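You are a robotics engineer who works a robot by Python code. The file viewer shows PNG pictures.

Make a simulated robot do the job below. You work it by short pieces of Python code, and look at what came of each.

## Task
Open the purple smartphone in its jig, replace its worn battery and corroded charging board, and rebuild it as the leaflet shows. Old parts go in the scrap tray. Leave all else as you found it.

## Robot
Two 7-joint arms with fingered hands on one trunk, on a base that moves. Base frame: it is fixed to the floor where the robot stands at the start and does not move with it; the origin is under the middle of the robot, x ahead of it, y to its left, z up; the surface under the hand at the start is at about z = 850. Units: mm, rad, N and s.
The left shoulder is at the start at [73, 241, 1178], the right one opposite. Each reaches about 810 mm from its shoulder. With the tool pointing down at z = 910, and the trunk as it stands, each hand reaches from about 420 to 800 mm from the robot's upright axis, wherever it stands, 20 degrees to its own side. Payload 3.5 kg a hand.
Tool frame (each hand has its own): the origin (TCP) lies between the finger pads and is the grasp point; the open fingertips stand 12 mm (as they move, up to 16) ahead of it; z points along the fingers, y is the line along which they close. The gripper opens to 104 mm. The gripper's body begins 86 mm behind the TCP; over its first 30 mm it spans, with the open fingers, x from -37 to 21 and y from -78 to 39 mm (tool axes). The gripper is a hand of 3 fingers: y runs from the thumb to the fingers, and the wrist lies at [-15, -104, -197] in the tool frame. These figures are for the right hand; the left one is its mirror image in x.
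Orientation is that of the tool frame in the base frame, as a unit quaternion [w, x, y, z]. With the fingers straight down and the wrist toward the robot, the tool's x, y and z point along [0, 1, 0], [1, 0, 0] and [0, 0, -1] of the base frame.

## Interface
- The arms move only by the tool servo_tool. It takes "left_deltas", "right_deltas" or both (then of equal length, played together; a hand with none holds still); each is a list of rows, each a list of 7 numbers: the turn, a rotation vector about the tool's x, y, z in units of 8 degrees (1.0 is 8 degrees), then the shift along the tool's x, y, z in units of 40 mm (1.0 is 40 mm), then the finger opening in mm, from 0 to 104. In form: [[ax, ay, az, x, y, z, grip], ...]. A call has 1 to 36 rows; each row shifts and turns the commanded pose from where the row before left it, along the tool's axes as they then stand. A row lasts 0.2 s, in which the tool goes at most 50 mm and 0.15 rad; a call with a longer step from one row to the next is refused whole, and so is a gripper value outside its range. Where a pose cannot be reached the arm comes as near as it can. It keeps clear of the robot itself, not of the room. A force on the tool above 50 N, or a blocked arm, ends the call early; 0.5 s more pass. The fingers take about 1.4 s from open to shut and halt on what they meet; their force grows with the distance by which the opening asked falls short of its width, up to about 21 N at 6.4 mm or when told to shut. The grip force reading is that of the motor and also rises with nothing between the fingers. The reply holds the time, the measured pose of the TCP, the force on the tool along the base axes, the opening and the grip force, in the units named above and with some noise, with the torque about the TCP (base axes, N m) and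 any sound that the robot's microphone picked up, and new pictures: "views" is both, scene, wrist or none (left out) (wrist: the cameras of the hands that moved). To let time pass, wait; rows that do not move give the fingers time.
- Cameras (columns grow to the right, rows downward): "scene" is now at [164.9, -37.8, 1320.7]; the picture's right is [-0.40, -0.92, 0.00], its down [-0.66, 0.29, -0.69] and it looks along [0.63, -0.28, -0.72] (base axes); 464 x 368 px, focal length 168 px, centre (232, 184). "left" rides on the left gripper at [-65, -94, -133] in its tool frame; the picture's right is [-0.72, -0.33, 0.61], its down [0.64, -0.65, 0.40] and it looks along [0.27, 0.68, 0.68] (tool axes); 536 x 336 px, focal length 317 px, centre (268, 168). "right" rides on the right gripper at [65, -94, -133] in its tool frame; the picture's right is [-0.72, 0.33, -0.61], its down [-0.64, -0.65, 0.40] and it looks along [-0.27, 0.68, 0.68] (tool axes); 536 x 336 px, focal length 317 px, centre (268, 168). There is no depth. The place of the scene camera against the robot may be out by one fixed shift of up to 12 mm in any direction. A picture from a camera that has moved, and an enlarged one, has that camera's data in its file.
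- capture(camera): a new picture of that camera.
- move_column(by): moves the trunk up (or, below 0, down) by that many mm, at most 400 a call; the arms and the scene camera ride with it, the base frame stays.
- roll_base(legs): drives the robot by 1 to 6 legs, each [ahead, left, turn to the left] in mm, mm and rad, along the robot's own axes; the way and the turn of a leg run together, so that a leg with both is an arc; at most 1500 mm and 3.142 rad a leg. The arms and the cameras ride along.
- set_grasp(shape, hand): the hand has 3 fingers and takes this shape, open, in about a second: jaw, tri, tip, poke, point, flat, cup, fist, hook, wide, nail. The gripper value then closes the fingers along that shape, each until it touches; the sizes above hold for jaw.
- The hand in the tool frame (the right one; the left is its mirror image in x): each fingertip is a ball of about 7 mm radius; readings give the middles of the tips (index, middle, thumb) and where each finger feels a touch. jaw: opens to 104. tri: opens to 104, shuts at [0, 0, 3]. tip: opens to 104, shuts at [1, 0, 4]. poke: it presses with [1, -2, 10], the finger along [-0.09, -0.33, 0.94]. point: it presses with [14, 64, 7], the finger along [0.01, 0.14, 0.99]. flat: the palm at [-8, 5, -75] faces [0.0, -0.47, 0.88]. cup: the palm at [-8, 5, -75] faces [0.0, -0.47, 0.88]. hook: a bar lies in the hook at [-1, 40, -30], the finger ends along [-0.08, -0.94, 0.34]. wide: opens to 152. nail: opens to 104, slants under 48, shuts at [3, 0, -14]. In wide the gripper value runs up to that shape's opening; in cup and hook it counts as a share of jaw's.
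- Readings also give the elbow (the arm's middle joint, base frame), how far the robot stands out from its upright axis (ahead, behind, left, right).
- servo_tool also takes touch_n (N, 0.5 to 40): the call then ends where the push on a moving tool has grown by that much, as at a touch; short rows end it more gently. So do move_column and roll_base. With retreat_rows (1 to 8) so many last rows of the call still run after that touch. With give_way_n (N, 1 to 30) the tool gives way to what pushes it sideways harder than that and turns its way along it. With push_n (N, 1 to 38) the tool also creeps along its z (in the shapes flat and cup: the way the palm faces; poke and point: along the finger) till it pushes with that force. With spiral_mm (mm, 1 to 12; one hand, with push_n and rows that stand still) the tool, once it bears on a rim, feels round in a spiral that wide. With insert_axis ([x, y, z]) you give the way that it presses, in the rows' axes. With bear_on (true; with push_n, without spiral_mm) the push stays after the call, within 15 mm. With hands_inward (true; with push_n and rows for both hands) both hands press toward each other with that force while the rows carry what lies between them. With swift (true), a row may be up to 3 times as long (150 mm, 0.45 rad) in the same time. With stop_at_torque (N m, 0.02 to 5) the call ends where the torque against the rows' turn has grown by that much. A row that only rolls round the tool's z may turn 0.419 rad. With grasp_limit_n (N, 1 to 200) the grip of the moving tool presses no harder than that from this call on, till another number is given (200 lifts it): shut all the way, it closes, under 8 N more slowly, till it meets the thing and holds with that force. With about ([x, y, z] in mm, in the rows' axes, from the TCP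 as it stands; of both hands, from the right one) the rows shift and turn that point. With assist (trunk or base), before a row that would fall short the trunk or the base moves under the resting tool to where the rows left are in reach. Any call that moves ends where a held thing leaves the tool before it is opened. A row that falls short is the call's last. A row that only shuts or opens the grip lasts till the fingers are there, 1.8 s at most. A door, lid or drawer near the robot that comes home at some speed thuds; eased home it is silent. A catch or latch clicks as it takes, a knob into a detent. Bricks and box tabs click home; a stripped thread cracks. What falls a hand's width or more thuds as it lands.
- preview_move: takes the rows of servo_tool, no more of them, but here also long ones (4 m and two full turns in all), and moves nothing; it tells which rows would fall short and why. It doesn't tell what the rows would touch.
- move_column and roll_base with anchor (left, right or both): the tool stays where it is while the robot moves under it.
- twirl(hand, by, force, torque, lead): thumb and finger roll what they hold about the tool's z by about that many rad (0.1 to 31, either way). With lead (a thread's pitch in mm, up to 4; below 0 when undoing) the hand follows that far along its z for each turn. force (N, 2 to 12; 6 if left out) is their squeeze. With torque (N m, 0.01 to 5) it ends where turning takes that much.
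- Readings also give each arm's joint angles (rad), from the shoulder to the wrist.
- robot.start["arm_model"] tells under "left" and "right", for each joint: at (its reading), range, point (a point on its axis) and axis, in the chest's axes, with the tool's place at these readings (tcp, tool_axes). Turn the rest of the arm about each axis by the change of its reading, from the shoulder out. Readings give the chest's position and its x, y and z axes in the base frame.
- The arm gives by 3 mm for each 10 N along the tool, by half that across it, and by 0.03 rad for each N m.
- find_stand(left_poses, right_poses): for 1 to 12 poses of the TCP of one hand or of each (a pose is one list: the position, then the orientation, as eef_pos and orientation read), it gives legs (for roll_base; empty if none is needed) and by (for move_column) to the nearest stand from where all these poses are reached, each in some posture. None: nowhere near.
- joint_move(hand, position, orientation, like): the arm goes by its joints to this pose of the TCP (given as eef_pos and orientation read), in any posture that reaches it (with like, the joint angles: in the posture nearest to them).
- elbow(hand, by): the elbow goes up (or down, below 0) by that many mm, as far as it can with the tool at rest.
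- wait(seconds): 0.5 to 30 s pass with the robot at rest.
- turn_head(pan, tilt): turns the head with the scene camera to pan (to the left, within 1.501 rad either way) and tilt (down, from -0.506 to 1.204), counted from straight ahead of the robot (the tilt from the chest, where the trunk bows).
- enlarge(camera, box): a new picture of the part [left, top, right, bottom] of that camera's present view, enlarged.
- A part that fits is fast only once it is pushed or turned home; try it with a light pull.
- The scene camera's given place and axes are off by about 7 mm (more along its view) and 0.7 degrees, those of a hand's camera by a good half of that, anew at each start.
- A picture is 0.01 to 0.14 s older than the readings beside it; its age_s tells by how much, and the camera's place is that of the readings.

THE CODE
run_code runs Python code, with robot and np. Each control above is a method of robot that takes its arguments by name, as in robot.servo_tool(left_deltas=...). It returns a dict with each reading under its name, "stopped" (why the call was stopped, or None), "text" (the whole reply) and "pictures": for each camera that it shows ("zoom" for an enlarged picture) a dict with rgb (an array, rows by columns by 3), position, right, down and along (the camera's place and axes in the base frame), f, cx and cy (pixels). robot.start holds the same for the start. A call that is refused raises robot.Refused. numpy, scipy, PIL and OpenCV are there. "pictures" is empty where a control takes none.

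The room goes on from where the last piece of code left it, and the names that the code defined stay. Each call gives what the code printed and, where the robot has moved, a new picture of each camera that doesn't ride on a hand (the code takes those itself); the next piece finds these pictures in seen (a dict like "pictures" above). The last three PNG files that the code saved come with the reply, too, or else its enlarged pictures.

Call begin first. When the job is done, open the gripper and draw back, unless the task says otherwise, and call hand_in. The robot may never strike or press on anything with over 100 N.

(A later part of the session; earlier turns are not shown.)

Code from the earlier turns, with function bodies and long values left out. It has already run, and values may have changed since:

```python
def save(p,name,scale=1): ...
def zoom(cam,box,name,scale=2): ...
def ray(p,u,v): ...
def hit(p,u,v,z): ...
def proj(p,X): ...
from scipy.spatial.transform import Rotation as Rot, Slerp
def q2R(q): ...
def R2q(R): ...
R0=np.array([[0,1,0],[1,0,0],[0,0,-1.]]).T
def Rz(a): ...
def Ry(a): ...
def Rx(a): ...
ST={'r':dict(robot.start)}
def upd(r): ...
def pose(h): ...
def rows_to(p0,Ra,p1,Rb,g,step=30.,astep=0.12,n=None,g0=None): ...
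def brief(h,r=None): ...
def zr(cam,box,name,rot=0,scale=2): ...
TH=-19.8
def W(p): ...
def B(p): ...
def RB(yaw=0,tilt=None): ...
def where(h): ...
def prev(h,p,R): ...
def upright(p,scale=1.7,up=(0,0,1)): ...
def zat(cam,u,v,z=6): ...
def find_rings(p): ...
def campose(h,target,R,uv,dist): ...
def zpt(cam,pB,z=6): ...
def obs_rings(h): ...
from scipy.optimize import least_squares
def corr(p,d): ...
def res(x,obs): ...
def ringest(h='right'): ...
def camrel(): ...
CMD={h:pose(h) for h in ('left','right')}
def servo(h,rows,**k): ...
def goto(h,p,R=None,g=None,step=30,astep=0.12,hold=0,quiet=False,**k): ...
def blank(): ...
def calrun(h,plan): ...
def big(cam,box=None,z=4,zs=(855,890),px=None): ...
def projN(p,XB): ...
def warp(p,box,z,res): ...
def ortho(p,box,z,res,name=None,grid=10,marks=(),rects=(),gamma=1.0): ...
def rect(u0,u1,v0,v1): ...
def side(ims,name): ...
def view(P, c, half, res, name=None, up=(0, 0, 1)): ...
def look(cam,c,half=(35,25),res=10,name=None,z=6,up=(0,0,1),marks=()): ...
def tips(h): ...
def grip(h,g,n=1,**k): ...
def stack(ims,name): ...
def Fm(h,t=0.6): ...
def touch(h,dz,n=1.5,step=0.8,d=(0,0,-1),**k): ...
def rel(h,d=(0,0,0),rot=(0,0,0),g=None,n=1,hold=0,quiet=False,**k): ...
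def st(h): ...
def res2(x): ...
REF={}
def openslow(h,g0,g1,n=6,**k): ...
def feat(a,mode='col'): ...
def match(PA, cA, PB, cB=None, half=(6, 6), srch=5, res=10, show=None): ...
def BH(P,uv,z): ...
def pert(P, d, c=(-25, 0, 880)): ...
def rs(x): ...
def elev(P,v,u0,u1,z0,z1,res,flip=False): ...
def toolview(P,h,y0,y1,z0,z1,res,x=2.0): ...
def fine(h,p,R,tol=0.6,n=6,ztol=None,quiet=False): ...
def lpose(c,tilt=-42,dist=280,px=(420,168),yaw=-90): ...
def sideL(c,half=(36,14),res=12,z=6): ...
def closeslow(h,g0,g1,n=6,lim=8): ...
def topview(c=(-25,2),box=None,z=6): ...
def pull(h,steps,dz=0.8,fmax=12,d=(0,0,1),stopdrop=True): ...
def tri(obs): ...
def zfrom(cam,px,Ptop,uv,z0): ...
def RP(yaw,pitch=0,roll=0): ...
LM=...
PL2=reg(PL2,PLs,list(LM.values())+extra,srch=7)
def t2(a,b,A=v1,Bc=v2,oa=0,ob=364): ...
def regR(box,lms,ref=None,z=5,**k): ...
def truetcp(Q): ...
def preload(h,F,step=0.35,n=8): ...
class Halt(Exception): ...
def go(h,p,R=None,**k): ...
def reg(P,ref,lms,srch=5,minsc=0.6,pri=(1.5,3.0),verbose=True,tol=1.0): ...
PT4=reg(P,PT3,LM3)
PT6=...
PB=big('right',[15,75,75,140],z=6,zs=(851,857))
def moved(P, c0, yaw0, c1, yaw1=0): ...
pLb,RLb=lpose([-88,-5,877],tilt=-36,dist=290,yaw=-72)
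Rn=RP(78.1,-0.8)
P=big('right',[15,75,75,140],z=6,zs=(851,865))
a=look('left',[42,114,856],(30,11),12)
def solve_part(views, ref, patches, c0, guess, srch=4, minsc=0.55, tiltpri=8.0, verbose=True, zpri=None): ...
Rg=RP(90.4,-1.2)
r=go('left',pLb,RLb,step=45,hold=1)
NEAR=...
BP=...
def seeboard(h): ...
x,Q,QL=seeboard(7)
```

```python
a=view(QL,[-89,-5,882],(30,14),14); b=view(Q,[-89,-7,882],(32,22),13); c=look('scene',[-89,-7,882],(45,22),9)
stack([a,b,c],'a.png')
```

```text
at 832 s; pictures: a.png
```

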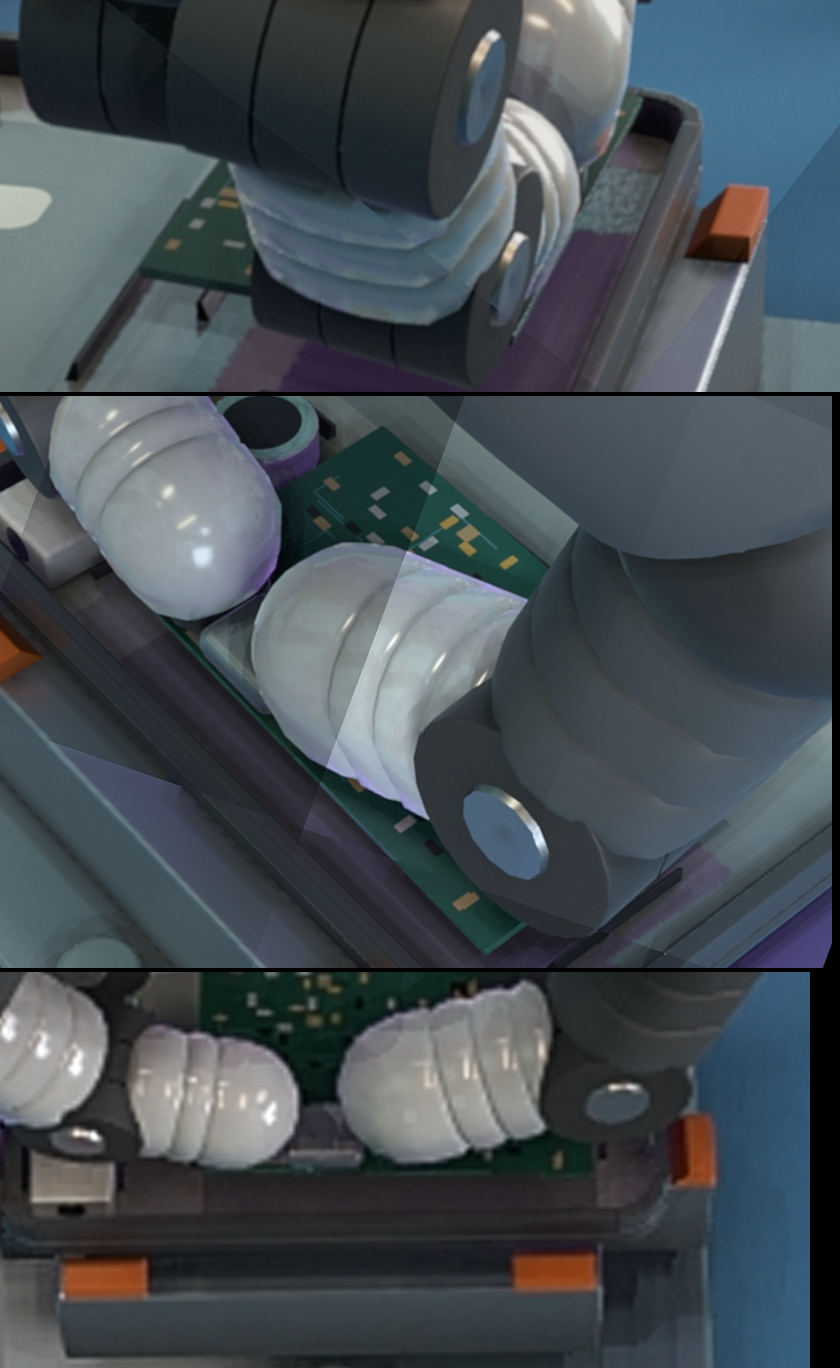

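```python
ca,cb=a.info['cam'],b.info['cam']
FL=tri([(ca,(140,271)),(cb,(384,426-396))]); NR=tri([(ca,(643,97)),(cb,(487,950-396))])
print(FL,NR,np.linalg.norm(FL-NR))
def fitcorners(obs,c0,g):
    c0=np.array(c0,float)
    def T(x,c): return c0+Rot.from_rotvec(x[3:6]/1000).apply(np.array(c,float)-c0)+x[:3]
    def f(x): return np.r_[np.concatenate([(projN(V,T(x,c))-np.array(uv))*np.linalg.norm(W(c)-V['position'])/V['f']/0.12 for V,uv,c in obs]),x[3:6]/100]
    s=least_squares(f,np.array(g,float)); x=s.x
    print(f'FIT du={x[0]:.2f} dv={x[1]:.2f} dz={x[2]:.2f} roll={np.degrees(x[3]/1000):.1f} pitch={np.degrees(x[4]/1000):.1f} yaw={np.degrees(x[5]/1000):.2f} res',(np.hypot(*(s.fun[:-3].reshape(-1,2).T))*0.12).round(2)); return x
cFL,cNR,cNL=[-76,15.2,875.8],[-102.2,-28.8,875.8],[-102.2,15.2,875.8]
x=fitcorners([(ca,(140,271),cFL),(cb,(384,30),cFL),(ca,(643,97),cNR),(cb,(487,554),cNR),(ca,(514,337),cNL)],[-89.1,-6.8,875.8],[0,0,7,0,0,0])
```

```text
[-74.15  15.33 883.97] [-100.73  -28.66  881.21] 51.47533422868542
FIT du=1.67 dv=0.13 dz=6.80 roll=0.8 pitch=-4.7 yaw=-0.55 res [0.3  0.34 0.17 0.14 0.03]
at 832 s; pictures: none, as the robot has not moved
```

```python
r=rel('right',(-2.0,-0.2,-3.0),rot=(-0.5,4.0,0.5),n=3,hold=2)
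def boardviews():
    Q=reg(big('right',[-125,-65,-45,48],z=6,zs=(870,890)),REF['bR'],NEAR,pri=(np.array([1.5,1.5,0.7]),3.)); QL=reg(big('left',[-125,-45,-45,48],z=6,zs=(870,890)),REF['bL'],NEAR+[([-57,13.8,874.9],(5,5)),([-57,-11,874.9],(5,5))],pri=(np.array([1.5,1.5,0.7]),3.))
    a=view(QL,[-89,-5,878],(30,14),14); b=view(Q,[-89,-7,878],(32,23),13)
    return Q,QL,a,b
Q,QL,a,b=boardviews(); stack([a,b],'a.png')
```

```text
r t=832.8 p=[-95.1   4.8 873.6] ypr=[90.4 -0.9  3.8] F=[-0.1 -0.5 -0.2] gap=3.4 gf=7.6 right_touch: [[1.1, 1.7, -7.5], -, [0.6, -7.0, -8.2]]
reg [ 1.5  -1.04  0.02  0.5  -0.13  0.14] n 6 / 6 res [0.1  0.02 0.07 0.09 0.15 0.04] sc [0.98 0.98 0.96 0.85 0.65 0.91]
reg [ 1.06 -0.31  0.57 -0.5   0.5  -1.4 ] n 6 / 6 res [0.01 0.03 0.02 0.02 0.03 0.03] sc [0.98 0.99 0.95 0.94 0.99 0.94]
at 833 s; pictures: scene, a.png
```

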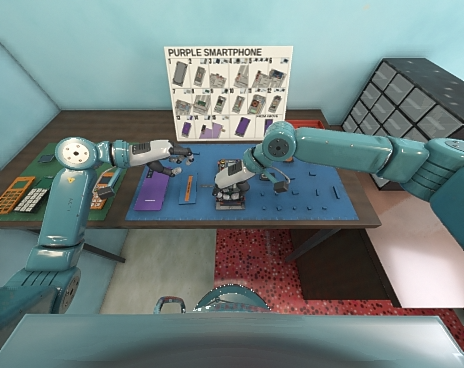

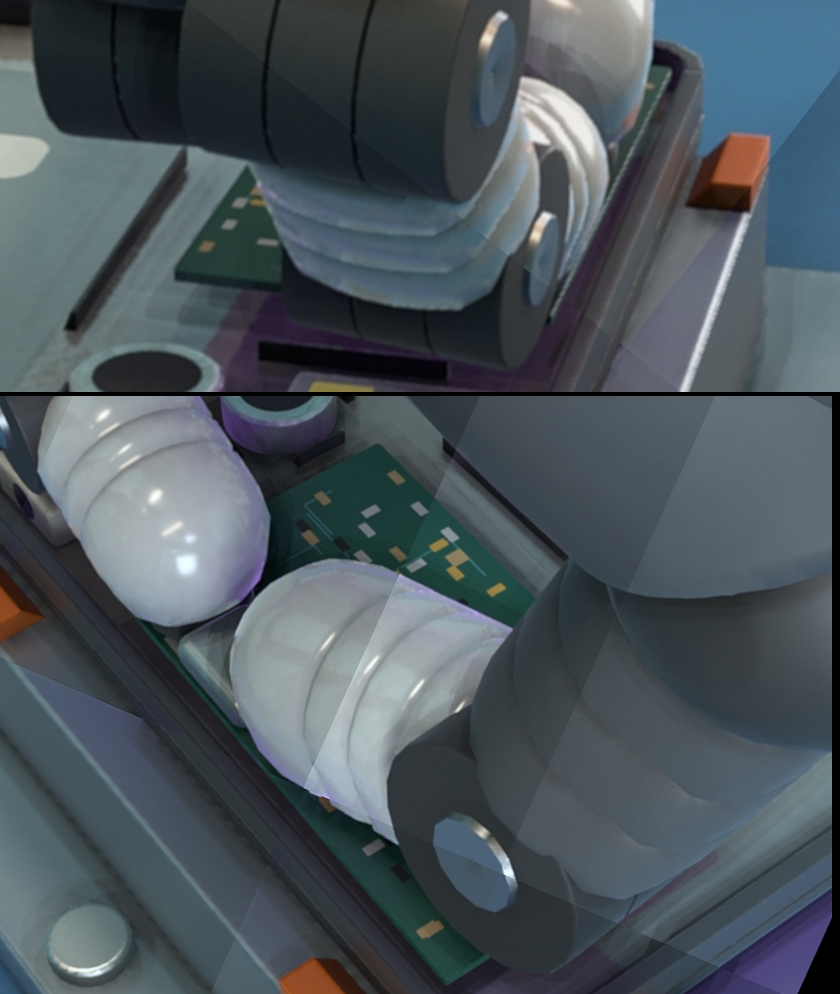

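```python
ca,cb=a.info['cam'],b.info['cam']
x=fitcorners([(ca,(174,274),cFL),(cb,(378,442-396),cFL),(ca,(672,68),cNR),(cb,(448,983-396),cNR),(ca,(551,319),cNL)],[-89.1,-6.8,875.8],[0,0,5,0,0,0])
print(B(CMD['right'][0]))
```

```text
FIT du=-0.62 dv=-0.30 dz=3.84 roll=0.3 pitch=-1.4 yaw=-0.20 res [0.27 0.33 0.16 0.28 0.11]
[-95.69   3.73 872.73]
at 833 s; pictures: none, as the robot has not moved
```

```python
r=rel('right',(0.7,0.3,-1.0),n=1,hold=1)
r=touch('right',6,n=1.5,step=0.4); print(Fm('right'),where('right')[0],ST['r'].get('right_touch'))
Q,QL,a,b=boardviews(); stack([a,b],'a.png')
```

```text
r t=833.3 p=[-95.8   4.5 872. ] ypr=[90.4 -0.9  3.8] F=[0.1 0.  0.5] gap=3.4 gf=7.9 right_touch: [[1.7, 1.9, -8.1], -, [1.2, -6.2, -7.9]]
r t=835.6 p=[-94.8   4.2 868.9] ypr=[90.4 -0.9  3.8] F=[0.  0.  1.2] gap=3.4 gf=8.1 right_touch: [[1.1, 2.4, -7.7], -, [0.6, -6.9, -8.0]] TOUCHED
[-0.21  0.31  0.57] [-94.74   4.26 868.9 ] [[0.7, 1.7, -8.0], None, [1.0, -7.0, -7.4]]
reg [ 1.26 -1.06  0.19  0.62  0.15 -0.74] n 6 / 6 res [0.08 0.05 0.05 0.08 0.12 0.01] sc [0.97 0.98 0.95 0.84 0.82 0.8 ]
reg [ 1.06 -0.29  0.58 -0.18  0.75 -0.91] n 6 / 6 res [0.04 0.05 0.03 0.05 0.02 0.02] sc [0.98 0.99 0.66 0.9  0.91 0.99]
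at 836 s; pictures: scene, a.png
```

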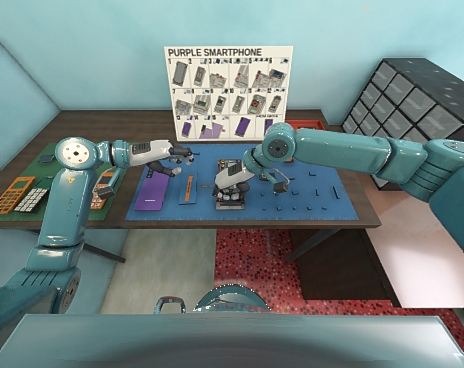

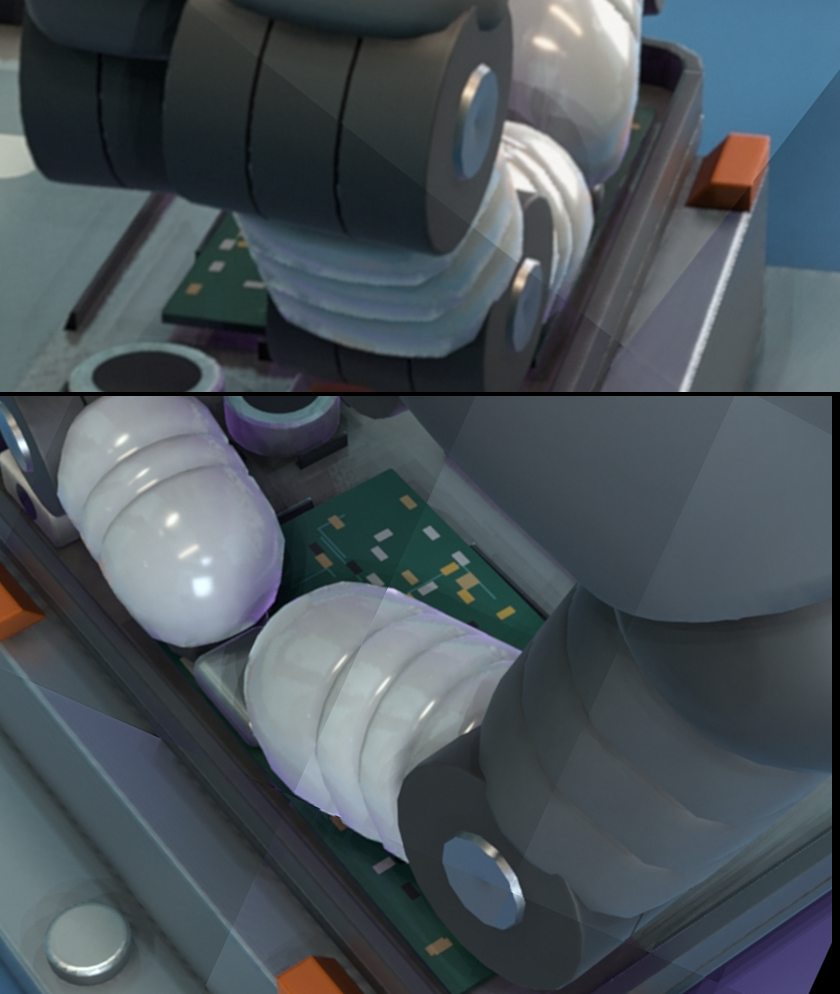

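```python
ca,cb=a.info['cam'],b.info['cam']
x=fitcorners([(ca,(163,316),cFL),(cb,(391,468-396),cFL),(ca,(656,107),cNR),(cb,(457,996-396),cNR)],[-89.1,-6.8,875.8],[0,0,1,0,0,0])
x=solve_part([Q,QL],REF['newboard'],BP+[([-79,11,875.8],(2.5,3.5)),([-80,4,875.8],(3,4))],[-89.1,-6.8,875.8],[0,0,0.5,0,0,0],minsc=0.5)
```

```text
FIT du=0.40 dv=-0.29 dz=0.55 roll=0.8 pitch=-0.5 yaw=0.01 res [0.26 0.29 0.05 0.09]
PART du=0.28 dv=-0.28 dz=0.49 roll=1.3 pitch=-0.8 yaw=-0.65 views [0, 0, 0, 0, 0, 1, 1] sc [0.94 0.62 0.6  0.97 0.88 0.85 0.5 ] res [0.04 0.18 0.1  0.03 0.12 0.27 0.05]
at 836 s; pictures: none, as the robot has not moved
```

```python
def press(h,fmax=10,step=0.4,n=25,d=(0,0,0)):
    for i in range(n):
        r=rel(h,np.array([0,0,-step])+d,hold=2,quiet=True); F=r.get(h+'_mean force',r[h+'_ft_force'])[2]
        if 'heard' in r['text'] or r['stopped'] or F>fmax: break
    st(h); return r
r=press('right',5)
```

```text
r t=841.1 p=[-95.6   4.4 868.8] ypr=[90.4 -1.1  3.8] F=[-0.7 -0.8  6.1] gap=3.4 gf=8.2 right_touch: [[0.5, 2.3, -7.6], -, [1.0, -6.0, -8.5]] heard: snap
at 841 s; pictures: scene
```

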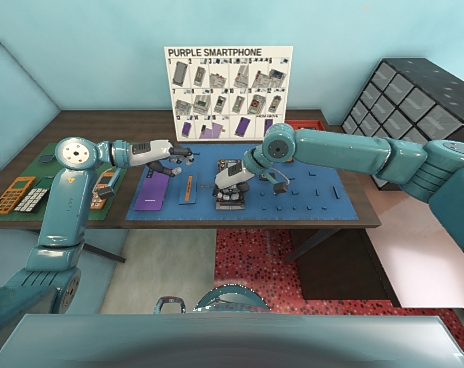

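```python
def unload(h,F=1.5,step=0.5,n=12):
    for i in range(n):
        r=rel(h,(0,0,step),hold=2,quiet=True)
        if 'heard' in r['text']: st(h)
        if r[h+'_mean force'][2]<F: break
    st(h)
unload('right',2.5)
r=grip('right',10,4); st('right')
r=rel('right',(1,0,10),n=5); go('right',[-85,0,925],RP(90),g=20)
go('left',[-60,270,990],RB(-60))
P=topview(); LM6=list(LM.values())+[([13,-20,878.4],(4,9)),([13,5,878.4],(4,7)),([-57,13.8,874.9],(5,5)),([-57,-11,874.9],(5,5))]
PT7=reg(P,PT6,LM6); REF['T7']=PT7
x=solve_part([PT7],REF['newboard'],BP,[-89.1,-6.8,875.8],[0,0,0,0,0,0],zpri=0.3)
ortho(PT7,[-108,-62,-40,42],875.8,9,'a.png',grid=5)
```

```text
r t=844.6 p=[-95.4   4.3 869.1] ypr=[90.5 -0.7  3.8] F=[-2.1 -0.   0.4] gap=2.8 gf=7.8 right_touch: [[1.5, 2.3, -6.6], -, [0.4, -7.7, -7.5]]
r t=846.3 p=[-95.3   4.  870.1] ypr=[90.5 -0.6  3.8] F=[-0.4 -0.2  0.5] gap=8.9 gf=0.1 right_touch: [[1.0, 22.3, -9.3], -, -]
r t=847.7 p=[-93.    3.9 878.1] ypr=[90.5 -0.6  3.8] F=[ 0.3  0.7 -0.7] gap=11.5 gf=0.1
r t=848.6 p=[-83.9  -0.2 926.2] ypr=[90.6  0.2  0.5] F=[-0.2 -0.5  0.1] gap=20.0 gf=0.1
l t=850.2 p=[-59.7 271.4 989.2] ypr=[-60.    0.   -0.1] F=[-0.7  0.8 -0.1] gap=19.5 gf=0.1
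reg [-0.74 -0.5   0.27  0.11  0.04 -1.98] n 9 / 9 res [0.   0.01 0.01 0.01 0.02 0.01 0.01 0.01 0.01] sc [1.   1.   1.   0.99 0.98 1.   0.99 0.97 0.99]
PART du=-0.24 dv=-0.07 dz=-0.06 roll=0.0 pitch=-0.1 yaw=-0.41 views [0, 0, 0, 0, 0, 0, 0, 0, 0] sc [0.97 0.97 0.98 0.97 0.95 0.98 0.96 0.98 0.99] res [0.01 0.04 0.03 0.04 0.01 0.01 0.03 0.03 0.03]
at 853 s; pictures: scene, a.png
```

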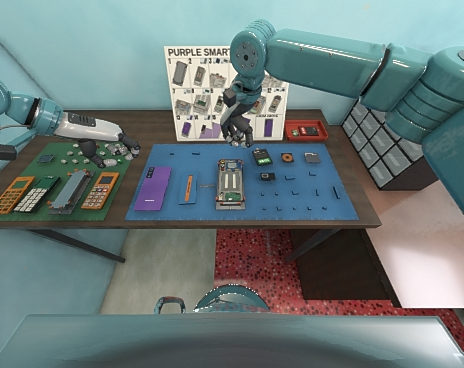

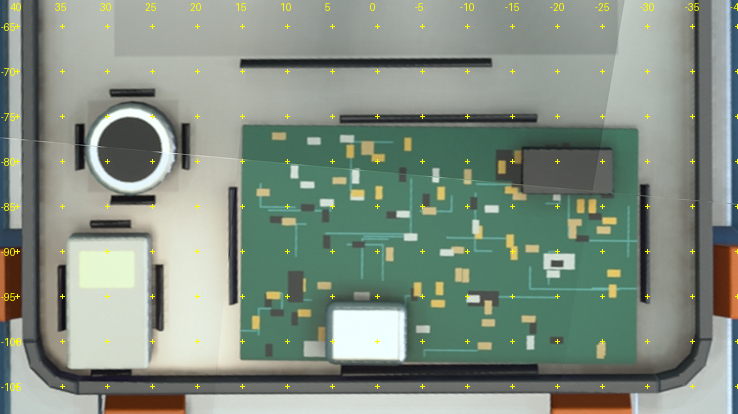

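```python
p,R=REF['T_pose']; go('right',p+[85,-112,-15],R,hold=4)
PN=big('right',[35,138,-155,-68],z=6,zs=(858,868)); a=ortho(PN,[35,138,-158,-66],864.2,8,grid=5); a.save('a.png')
print(B(PN['position']))
ortho(PT4,[-72,18,-32,34],879.65,7,'b.png',grid=5)
```

```text
r t=854.6 p=[  89.7 -141.4  961.7] ypr=[45.  27.8  0. ] F=[ 0.1 -0.  -0.1] gap=20.1 gf=0.0
[  31.83 -109.55 1116.83]
at 855 s; pictures: scene, a.png, b.png
```

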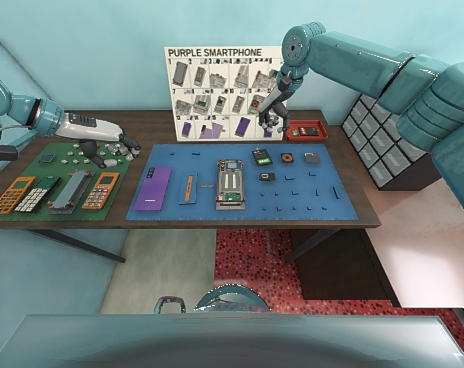

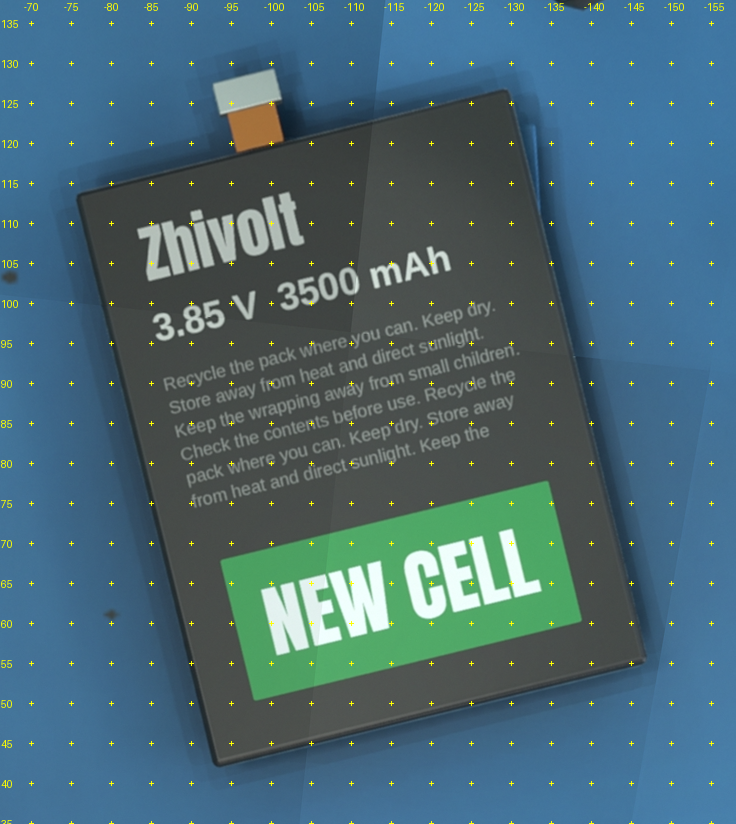

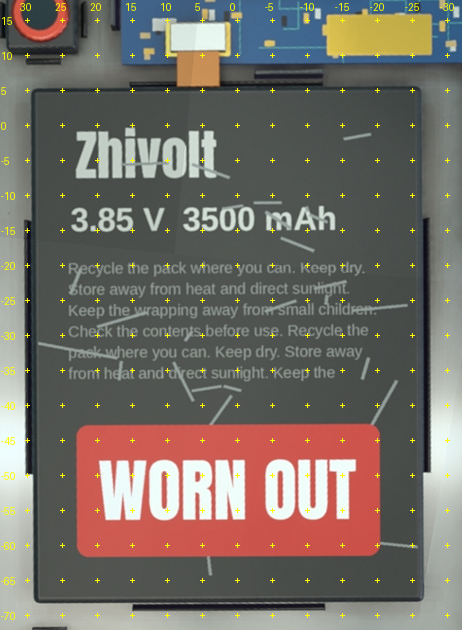

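```python
NB=moved(PN,[84.6,-111.35,864.2],13.6,[-31.3,1.35,879.65],0.1)
TXT=[([-4,13,879.65],(5,10)),([-13.5,12,879.65],(3,11)),([-13.5,-3,879.65],(3,10)),([-28,12,879.65],(8,10)),([-28,-8,879.65],(8,9))]
x=solve_part([NB],PT4,TXT,[-31.3,1.35,879.65],[0,0,0,0,0,0],zpri=0.01,tiltpri=0.1)
NB=moved(NB,np.array([-31.3,1.35,879.65])+[x[0],x[1],0],np.degrees(x[5]/1000),[-31.3,1.35,879.65],0); REF['newbat']=NB
BATP=[([-4,13,879.65],(5,10)),([-13.5,12,879.65],(3,11)),([-13.5,-3,879.65],(3,10)),([-52,12,879.65],(10,11)),([-52,-9,879.65],(10,11)),([-31,0,879.65],(6,10))]
Rn=RP(103.6,0.2)
def inplane(c,yaw,dx,dy): # tool x,y offsets at a given yaw -> bench point
    a=np.radians(yaw); return np.array([c[0]+dy*np.cos(a)-dx*np.sin(a),c[1]+dy*np.sin(a)+dx*np.cos(a)])
tp=inplane((84.6,-111.35),103.6,2.8,0); print(tp)
prev('right',[*tp,857],Rn)
go('right',[*tp,900],Rn,g=58,grasp_limit_n=200); grip('right',52,4); print(ST['r']['right_finger_gap'],ST['r']['right_fingertips'])
go('right',[*tp,872],Rn,step=8); fine('right',[*tp,865],Rn,tol=0.6,n=3)
pLn,RLn=lpose([84,-111,864],tilt=-30,dist=340,yaw=-42); print(pLn); prev('left',pLn,RLn)
P=big('right',[35,138,-155,-68],z=4,zs=(858,875))
print(match(PN,[62,-108,864.2],P,half=(8,10)))
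stack([view(P,[80,-111,866],(45,30),8),look('scene',[84,-111,866],(55,30),6)],'a.png')
```

```text
PART du=0.04 dv=0.02 dz=0.00 roll=0.0 pitch=-0.0 yaw=-0.19 views [0, 0, 0, 0, 0] sc [0.98 0.99 0.95 0.89 0.92] res [0.07 0.05 0.08 0.11 0.09]
[  81.88 -112.01]
every row is in reach
right fingertips at the last pose, as now bent (base frame): [[693.0, -333.0, 871.0], [702.0, -354.0, 904.0], [689.0, -368.0, 872.0]]
r t=857.1 p=[  81.3 -111.9  900.4] ypr=[103.6   0.2  -0.1] F=[-0.  -0.2 -0.8] gap=58.1 gf=0.1
51.7 [[-0.7, 32.8, -10.4], [-9.1, -4.4, -46.9], [-0.3, -33.6, -11.3]]
r t=859.8 p=[  81.8 -113.3  872.7] ypr=[103.6   0.4   0.2] F=[ 0.   0.2 -0.4] gap=51.5 gf=0.1
r t=863.3 p=[  82.8 -111.4  865.6] ypr=[103.6   0.4   0.2] F=[-0.   0.4  0.2] gap=51.5 gf=0.0
[ 38.6   48.46 974.49]
every row is in reach
left fingertips at the last pose, as now bent (base frame): [[708.0, -192.0, 994.0], [702.0, -156.0, 1013.0], [694.0, -164.0, 978.0]]
(array([  62.39, -107.12,  864.2 ]), 0.9771673679351807)
at 863 s; pictures: scene, a.png
```

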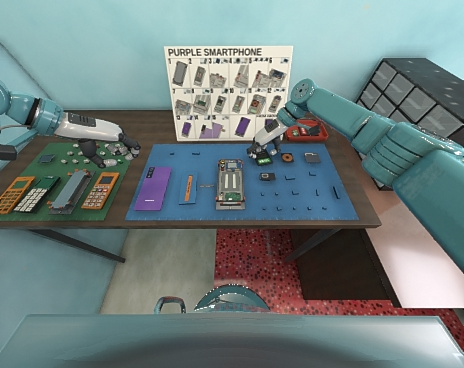

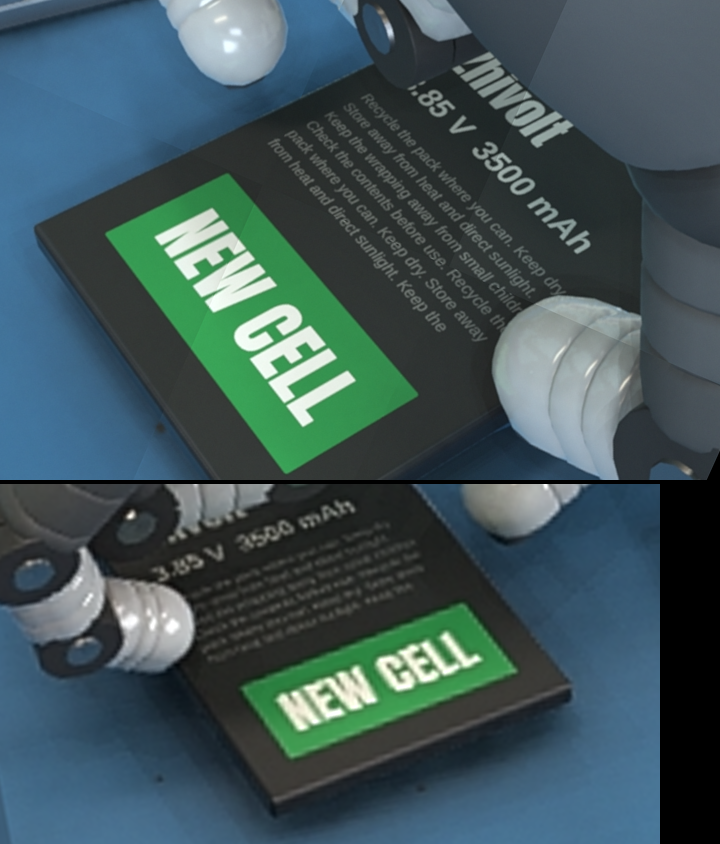

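```python
r=touch('right',8.2,n=1.3,step=0.4); print(Fm('right'),where('right')[0],ST['r'].get('right_touch'),ST['r']['right_fingertips'])
P=big('right',[35,138,-155,-68],z=4,zs=(858,875))
print(match(PN,[62,-108,864.2],P,half=(8,10)))
stack([view(P,[80,-111,864],(45,30),8),look('scene',[84,-111,864],(55,24),6)],'a.png')
```

```text
r t=868.3 p=[  80.7 -113.1  858. ] ypr=[103.6   0.4   0.2] F=[-0.5  0.7  1.3] gap=51.4 gf=0.0 right_touch: [[0.7, 28.2, -7.1], -, [0.5, -28.6, -7.9]] TOUCHED
[-0.06  0.2   0.58] [  80.7  -113.15  858.  ] [[0.3, 28.4, -7.2], None, [-0.1, -27.7, -7.6]] [[-0.7, 32.8, -10.4], [-9.1, -4.4, -46.9], [-0.3, -33.6, -11.3]]
(array([  63.17, -107.31,  864.2 ]), 0.9547976851463318)
at 869 s; pictures: scene, a.png
```

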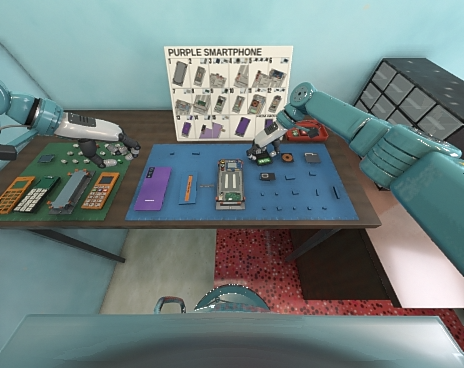

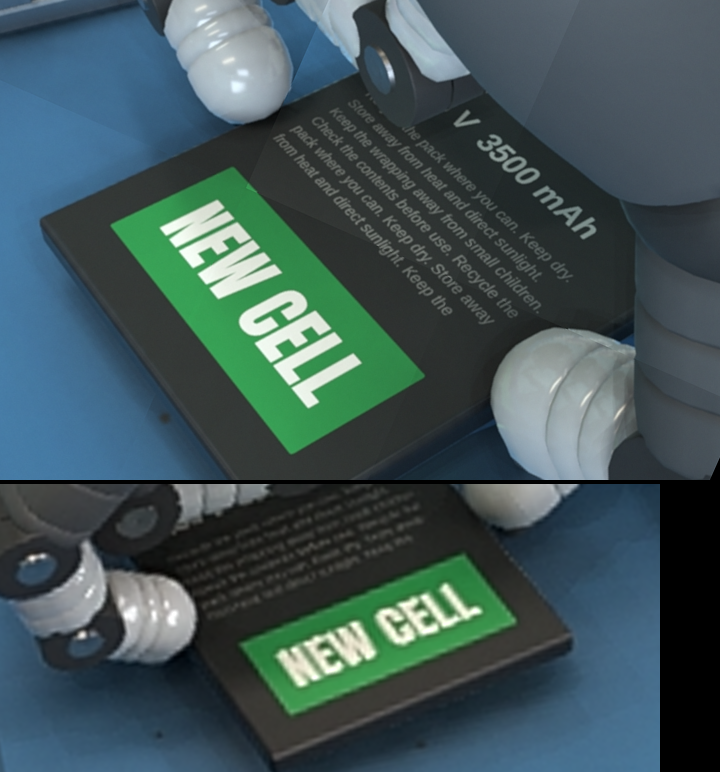

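```python
r=rel('right',(0,0,0),g=43,hold=5,grasp_limit_n=8); print(r['right_fingertips'])
r=rel('right',(0,0,0.3),hold=3,grasp_limit_n=200)
for i in range(6):
    r=rel('right',(0,0,0.5),hold=3); print('    ',r['right_fingertips'])
    if r['stopped'] or r['right_mean force'][2]<-0.2: break
P=big('right',[35,138,-155,-68],z=4,zs=(858,875))
stack([view(P,[80,-111,864],(45,30),8),look('scene',[84,-111,864],(55,24),6)],'a.png')
```

```text
r t=870.4 p=[  80.7 -112.9  858.4] ypr=[103.6   0.3   0.1] F=[0.2 0.6 1.6] gap=50.6 gf=5.2 right_touch: [[-1.4, 28.1, -6.2], -, [-1.2, -28.1, -5.6]]
[[1.3, 30.4, -12.8], [-9.3, -3.6, -52.7], [0.1, -31.7, -12.8]]
r t=871.3 p=[  80.8 -113.   858.5] ypr=[103.6   0.3   0.1] F=[0.3 1.  2.5] gap=50.8 gf=5.1 right_touch: [[-0.8, 27.4, -5.6], -, [-0.7, -27.6, -5.8]]
r t=872.2 p=[  82.  -113.8  858.9] ypr=[103.6   0.4   0.2] F=[0.5 1.2 1.5] gap=50.8 gf=5.1 right_touch: [[-1.2, 27.5, -6.2], -, [-1.3, -27.8, -5.7]]
     [[1.3, 30.4, -12.8], [-8.8, -2.9, -51.2], [1.2, -30.9, -13.4]]
r t=873.1 p=[  82.1 -113.8  859. ] ypr=[103.6   0.4   0.2] F=[0.2 0.6 0.3] gap=50.8 gf=4.3 right_touch: [[-1.4, 27.6, -6.6], -, [-1.5, -28.6, -5.6]]
     [[1.3, 30.4, -12.8], [-8.8, -2.9, -51.2], [1.2, -30.9, -13.4]]
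r t=874.4 p=[  81.2 -112.7  858.6] ypr=[103.6   0.4   0.2] F=[-0.2  0.3 -0.6] gap=50.8 gf=12.2 right_touch: [[-4.1, 26.9, -6.2], -, [-0.4, -29.7, -5.3]]
     [[1.3, 30.4, -12.8], [-9.6, -3.0, -52.4], [1.2, -32.4, -12.6]]
at 874 s; pictures: scene, a.png
```

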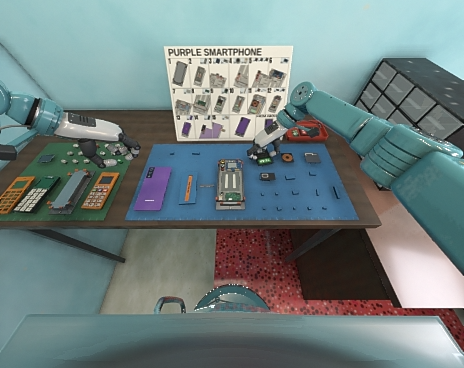

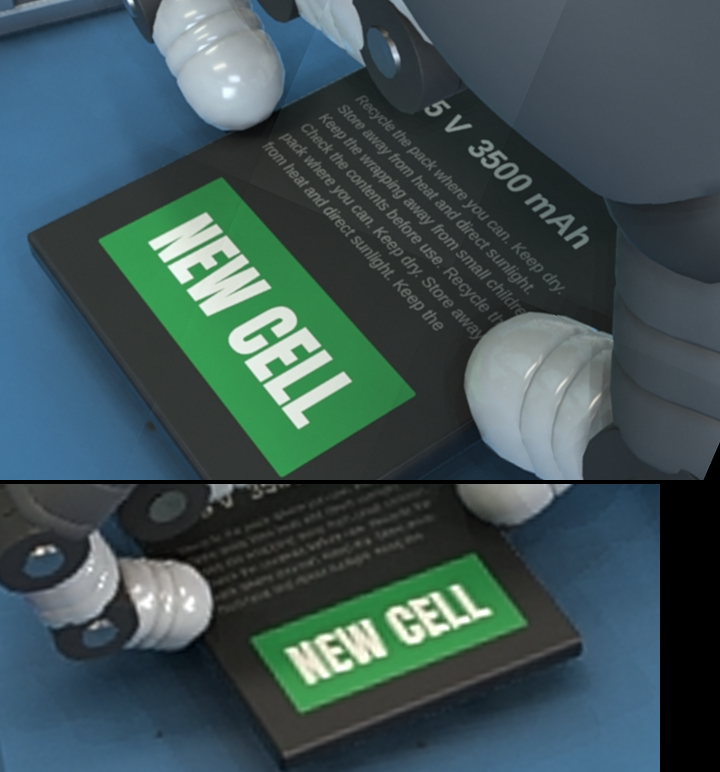

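```python
r=rel('right',(0,0,3),n=2,hold=3); assert not r['stopped']
def inhand(P):
    return solve_part([P],PN,[([62,-108,864.2],(8,10)),([68,-126,864.2],(7,8)),([88,-105,864.2],(6,9)),([100,-112,864.2],(4,9))],[84.6,-111.35,864.2],[0,0,3,0,0,0],srch=6,tiltpri=30)
P=big('right',[35,138,-155,-68],z=4,zs=(858,875)); inhand(P)
upd(robot.wait(seconds=2.5)); st('right')
P=big('right',[35,138,-155,-68],z=4,zs=(858,875)); inhand(P)
stack([view(P,[80,-111,866],(45,30),8),look('scene',[84,-111,866],(55,24),6)],'a.png')
```

```text
r t=875.6 p=[  81.7 -112.7  861.2] ypr=[103.6   0.4   0.2] F=[-0.3  0.2 -0.2] gap=50.8 gf=20.4 right_touch: [[-4.0, 27.3, -6.5], -, [-2.3, -29.0, -4.1]]
PART du=-0.07 dv=-2.23 dz=4.33 roll=0.4 pitch=-2.6 yaw=-0.76 views [0, 0, 0, 0] sc [0.97 0.98 0.89 0.91] res [0.03 0.02 0.05 0.04]
r t=878.1 p=[  81.7 -112.6  861.2] ypr=[103.6   0.4   0.2] F=[ 0.   0.  -0.4] gap=50.8 gf=21.1 right_touch: [[-3.9, 27.1, -5.8], -, [-1.9, -29.2, -4.6]]
PART du=-0.12 dv=-2.21 dz=4.32 roll=0.2 pitch=-2.6 yaw=-0.64 views [0, 0, 0, 0] sc [0.97 0.98 0.89 0.93] res [0.03 0.02 0.05 0.04]
at 878 s; pictures: scene, a.png
```

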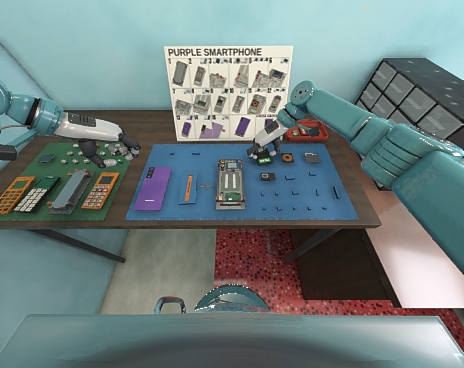

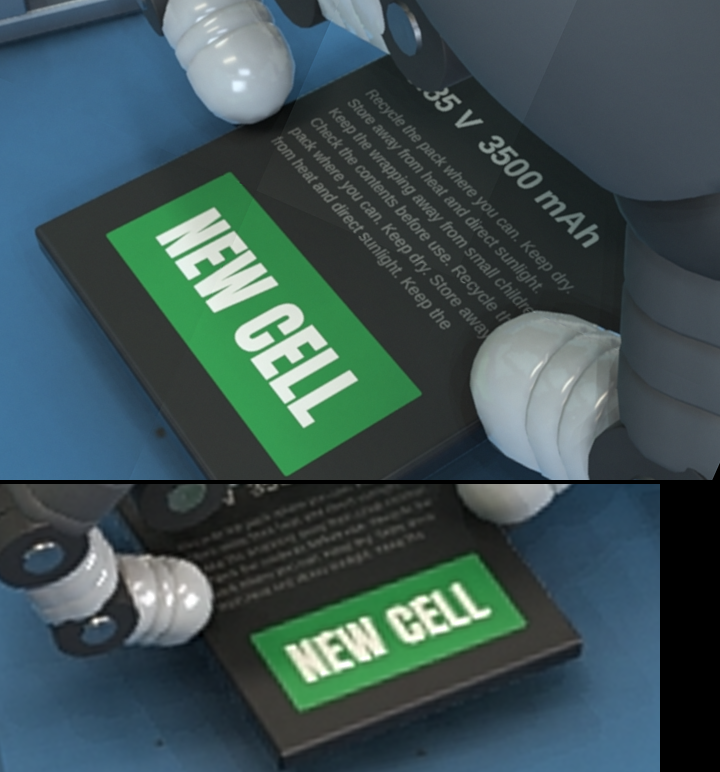

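```python
go('right',[81.7,-112.7,905],Rn,step=10)
Rg=Rz(TH)@Ry(2.6)@Rz(90.7)@Ry(0.2)@R0
go('right',[-34,2.3,905],Rg,step=16)
go('right',[-34,2.3,881],Rg,step=6,hold=2)
pLb,RLb=lpose([-33,2,880],tilt=-36,dist=300,yaw=-58); print(pLb); go('left',pLb,RLb,hold=2)
NBL=[(c,h,PT7) for c,h in BP]
MB=[([13,-20,878.4],(4,9),PT7),([13,5,878.4],(4,7),PT7),([25,-26,878.4],(6,6),PT7),([31,13,878.4],(8,3),PT7),([49.5,0,879],(4,8),PT7)]
RINGSL=[(*LM[k],PL2) for k in LM]
def twoviews(boxR,lmR,boxL,lmL,z=6):
    Q=reg(big('right',boxR,z=z,zs=(872,892)),PT7,lmR,pri=(np.array([1.5,1.5,0.7]),3.))
    QL=reg(big('left',boxL,z=z,zs=(872,892)),PT7,lmL,pri=(np.array([1.5,1.5,0.7]),3.))
    return Q,QL
lmR=[(*LM['mot'],REF['bat']['R']),(*LM['jack'],REF['bat']['R'])]+NBL
Q,QL=twoviews([-105,20,-35,45],lmR,[-105,60,-35,45],RINGSL+NBL+MB)
x=solve_part([Q,QL],NB,BATP,[-31.3,1.35,879.65],[0,0,8,0,0,0],tiltpri=20)
stack([view(QL,[-33,2,882],(55,22),8),view(Q,[-40,2,882],(50,30),8)],'a.png')
```

```text
r t=879.5 p=[  80.5 -110.8  904. ] ypr=[103.6   0.3  -0.1] F=[ 0.4 -0.7 -0.9] gap=50.8 gf=21.4 right_touch: [[-3.5, 27.3, -6.1], -, [-1.3, -28.5, -4.9]]
r t=882.1 p=[-33.    0.7 903.2] ypr=[90.9  0.3  2.3] F=[ 0.6 -0.2  0. ] gap=50.8 gf=20.8 right_touch: [[-3.9, 27.5, -6.5], -, [-2.0, -29.4, -3.8]]
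r t=883.4 p=[-33.4   3.6 880.9] ypr=[91.   0.2  2.4] F=[ 0.3 -0.1 -0.7] gap=50.9 gf=20.7 right_touch: [[-2.6, 29.0, -3.5], -, [-1.0, -27.1, -5.4]]
[-21.66 145.02 957.85]
l t=885.1 p=[-22.1 144.4 957.3] ypr=[-58.  -35.7  -0.2] F=[ 0.1 -0.1  0.1] gap=19.5 gf=0.2 right_touch: [[-2.1, 28.8, -3.8], -, [-1.3, -27.3, -4.9]]
reg [-0.53 -0.94 -0.39 -0.59  0.11  0.38] n 11 / 11 res [0.06 0.03 0.06 0.08 0.04 0.03 0.04 0.03 0.02 0.   0.01] sc [0.98 0.99 0.98 0.98 0.97 0.95 0.99 0.99 0.96 0.99 0.99]
reg [ 0.04 -0.55 -0.24  0.17 -0.31 -3.56] n 16 / 16 res [0.19 0.09 0.11 0.38 0.24 0.05 0.07 0.05 0.12 0.09 0.03 0.08 0.08 0.05 0.27 0.4 ] sc [0.71 0.74 0.62 0.66 0.82 0.96 0.96 0.95 0.93 0.62 0.97 0.97 0.98 0.97 0.8  0.76]
PART du=1.50 dv=0.93 dz=6.93 roll=-1.8 pitch=0.1 yaw=1.50 views [0, 0, 0, 0, 1, 1] sc [0.68 0.83 0.89 0.67 0.76 0.74] res [0.11 0.09 0.19 0.02 0.14 0.06]
at 885 s; pictures: scene, a.png
```

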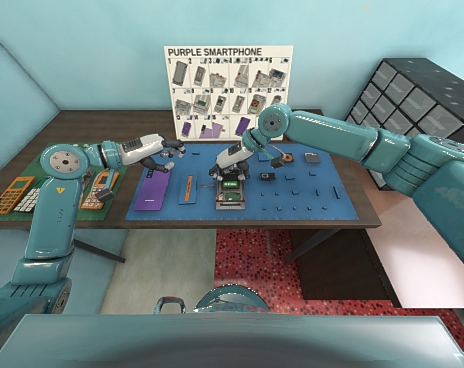

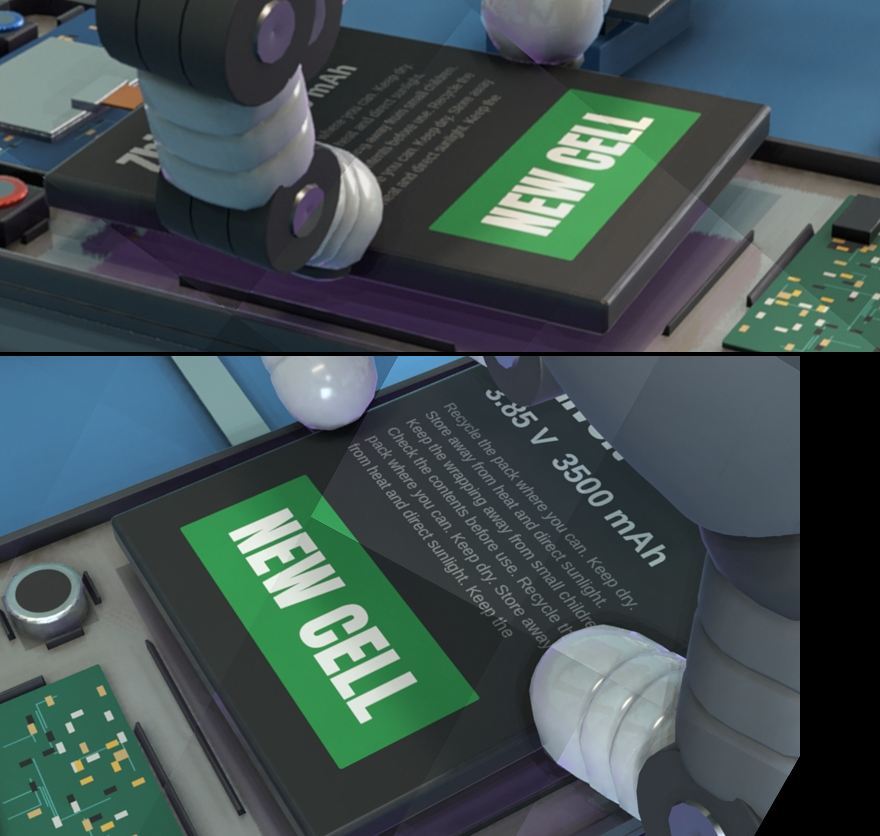

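```python
def correct(h,x,c0,dz_to,gain=1.0,n=3,hold=2,**k):
    # rigid hand move that brings the part from offset x to (0,0,dz_to), level
    c=np.array(c0,float)+x[:3]; Rm=Rot.from_rotvec(-gain*x[3:6]/1000); p=where(h)[0]
    tgt=np.array(c0,float)+[x[0]*(1-gain),x[1]*(1-gain),dz_to]
    d=tgt+Rm.apply(p-c)-p
    return rel(h,d,rot=np.degrees(Rm.as_rotvec()),n=n,hold=hold,**k)
r=correct('right',x,[-31.3,1.35,879.65],4.0)
Q,QL=twoviews([-105,20,-35,45],lmR,[-105,60,-35,45],RINGSL+NBL+MB)
x=solve_part([Q,QL],NB,BATP,[-31.3,1.35,879.65],[0,0,4,0,0,0],tiltpri=20)
view(QL,[-33,2,881],(55,22),8).save('a.png')
```

```text
r t=886.3 p=[-34.2   0.9 877.7] ypr=[89.5 -1.7  2.4] F=[ 0.1 -0.1 -0.6] gap=51.3 gf=20.5 right_touch: [[-4.2, 28.8, -4.3], -, [-2.5, -27.3, -4.6]]
reg [ 0.29 -0.87 -0.01  0.29  0.13  2.1 ] n 11 / 11 res [0.07 0.05 0.04 0.06 0.03 0.03 0.02 0.02 0.02 0.01 0.01] sc [0.99 1.   0.98 0.98 0.98 0.94 0.99 0.99 0.96 0.99 0.99]
reg [ 0.07 -0.45 -0.15  0.34 -0.25 -3.65] n 16 / 16 res [0.19 0.1  0.08 0.41 0.25 0.05 0.07 0.05 0.11 0.09 0.02 0.08 0.08 0.05 0.27 0.39] sc [0.7  0.74 0.63 0.65 0.82 0.96 0.97 0.95 0.94 0.61 0.97 0.96 0.97 0.97 0.81 0.76]
PART du=0.64 dv=-0.95 dz=4.41 roll=-0.4 pitch=-0.3 yaw=-0.60 views [0, 0, 0, 0, 0, 1, 1, 1] sc [0.91 0.97 0.99 0.99 0.94 0.94 0.94 0.73] res [0.02 0.03 0.04 0.07 0.04 0.02 0.09 0.03]
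at 886 s; pictures: scene, a.png
```

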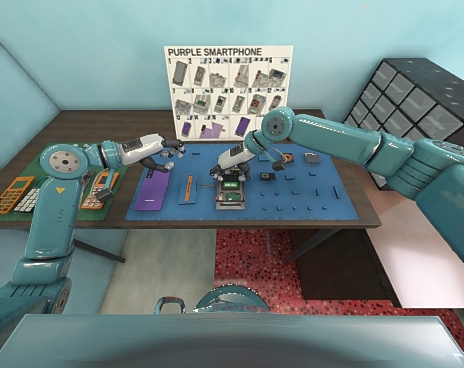

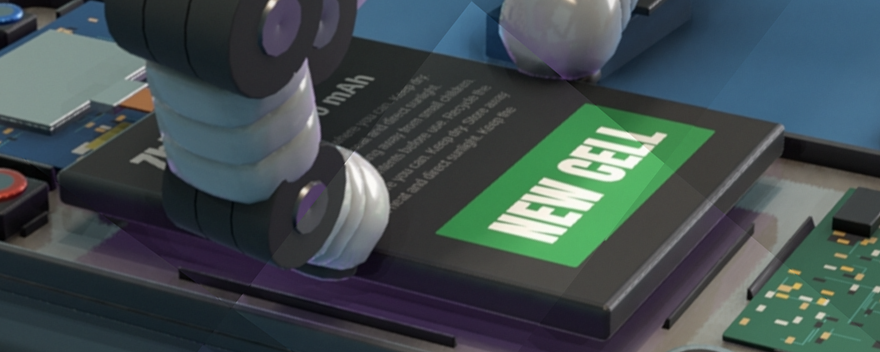

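```python
def seebat(h):
    global Q,QL
    Q,QL=twoviews([-105,20,-35,45],lmR,[-105,60,-35,45],RINGSL+NBL+MB)
    return solve_part([Q,QL],NB,BATP,[-31.3,1.35,879.65],[0,0,h,0,0,0],tiltpri=20)
_reg=reg
def reg(*a,**k):
    k.setdefault('verbose',False); return _reg(*a,**k)
r=correct('right',x,[-31.3,1.35,879.65],3.0,gain=0.6,n=1); x=seebat(3)
r=touch('right',5,n=1.5,step=0.4); print(Fm('right')); x=seebat(0.5)
view(QL,[-33,2,879],(55,22),8).save('a.png')
```

```text
r t=887.0 p=[-35.4   1.8 876.8] ypr=[89.4 -2.   2.9] F=[-0.4  0.2 -0.6] gap=51.6 gf=20.8 right_touch: [[-4.2, 28.0, -5.2], -, [-2.6, -28.2, -3.6]]
PART du=-0.05 dv=-0.44 dz=3.03 roll=0.7 pitch=-0.6 yaw=-1.55 views [0, 0, 0, 0, 0, 1, 1, 1] sc [0.62 0.8  0.93 0.95 0.71 0.84 0.85 0.55] res [0.08 0.03 0.09 0.1  0.07 0.08 0.11 0.13]
r t=889.2 p=[-35.9   2.1 874.1] ypr=[89.4 -2.   2.9] F=[ 0.3 -0.5  0.3] gap=51.6 gf=21.2 right_touch: [[-3.6, 28.0, -4.9], -, [-2.5, -28.1, -4.3]] TOUCHED
[-0.04  1.4   0.11]
PART du=0.03 dv=-0.05 dz=0.74 roll=0.8 pitch=-0.4 yaw=-1.37 views [0, 0, 0, 0, 0, 1, 1, 1] sc [0.65 0.83 0.93 0.96 0.76 0.88 0.86 0.6 ] res [0.04 0.04 0.06 0.06 0.04 0.04 0.07 0.06]
at 890 s; pictures: scene, a.png
```

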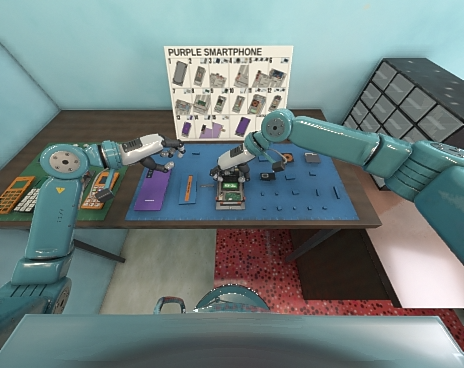

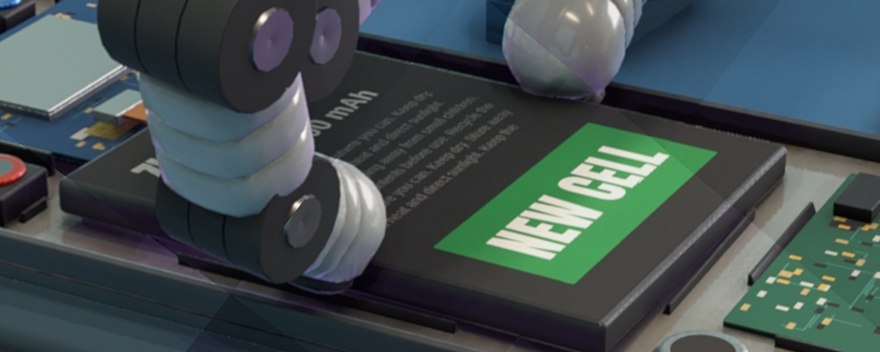

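```python
r=rel('right',(0,0.2,-0.5),rot=(-0.4,0,1.3),n=2,hold=2); x=seebat(0.3)
```

```text
r t=890.7 p=[-36.    1.5 874. ] ypr=[90.8 -1.5  2.9] F=[-0.3  0.3  0.1] gap=51.6 gf=21.1 right_touch: [[-4.1, 28.0, -5.2], -, [-3.6, -27.8, -4.4]]
PART du=-0.20 dv=-0.36 dz=0.41 roll=0.4 pitch=-0.2 yaw=-0.25 views [0, 0, 0, 0, 0, 1, 1, 1] sc [0.87 0.97 0.98 0.99 0.93 0.95 0.95 0.73] res [0.01 0.05 0.06 0.09 0.07 0.08 0.07 0.09]
at 891 s; pictures: scene, 2484_zoom.png, 2485_zoom.png, 2486_zoom.png
```

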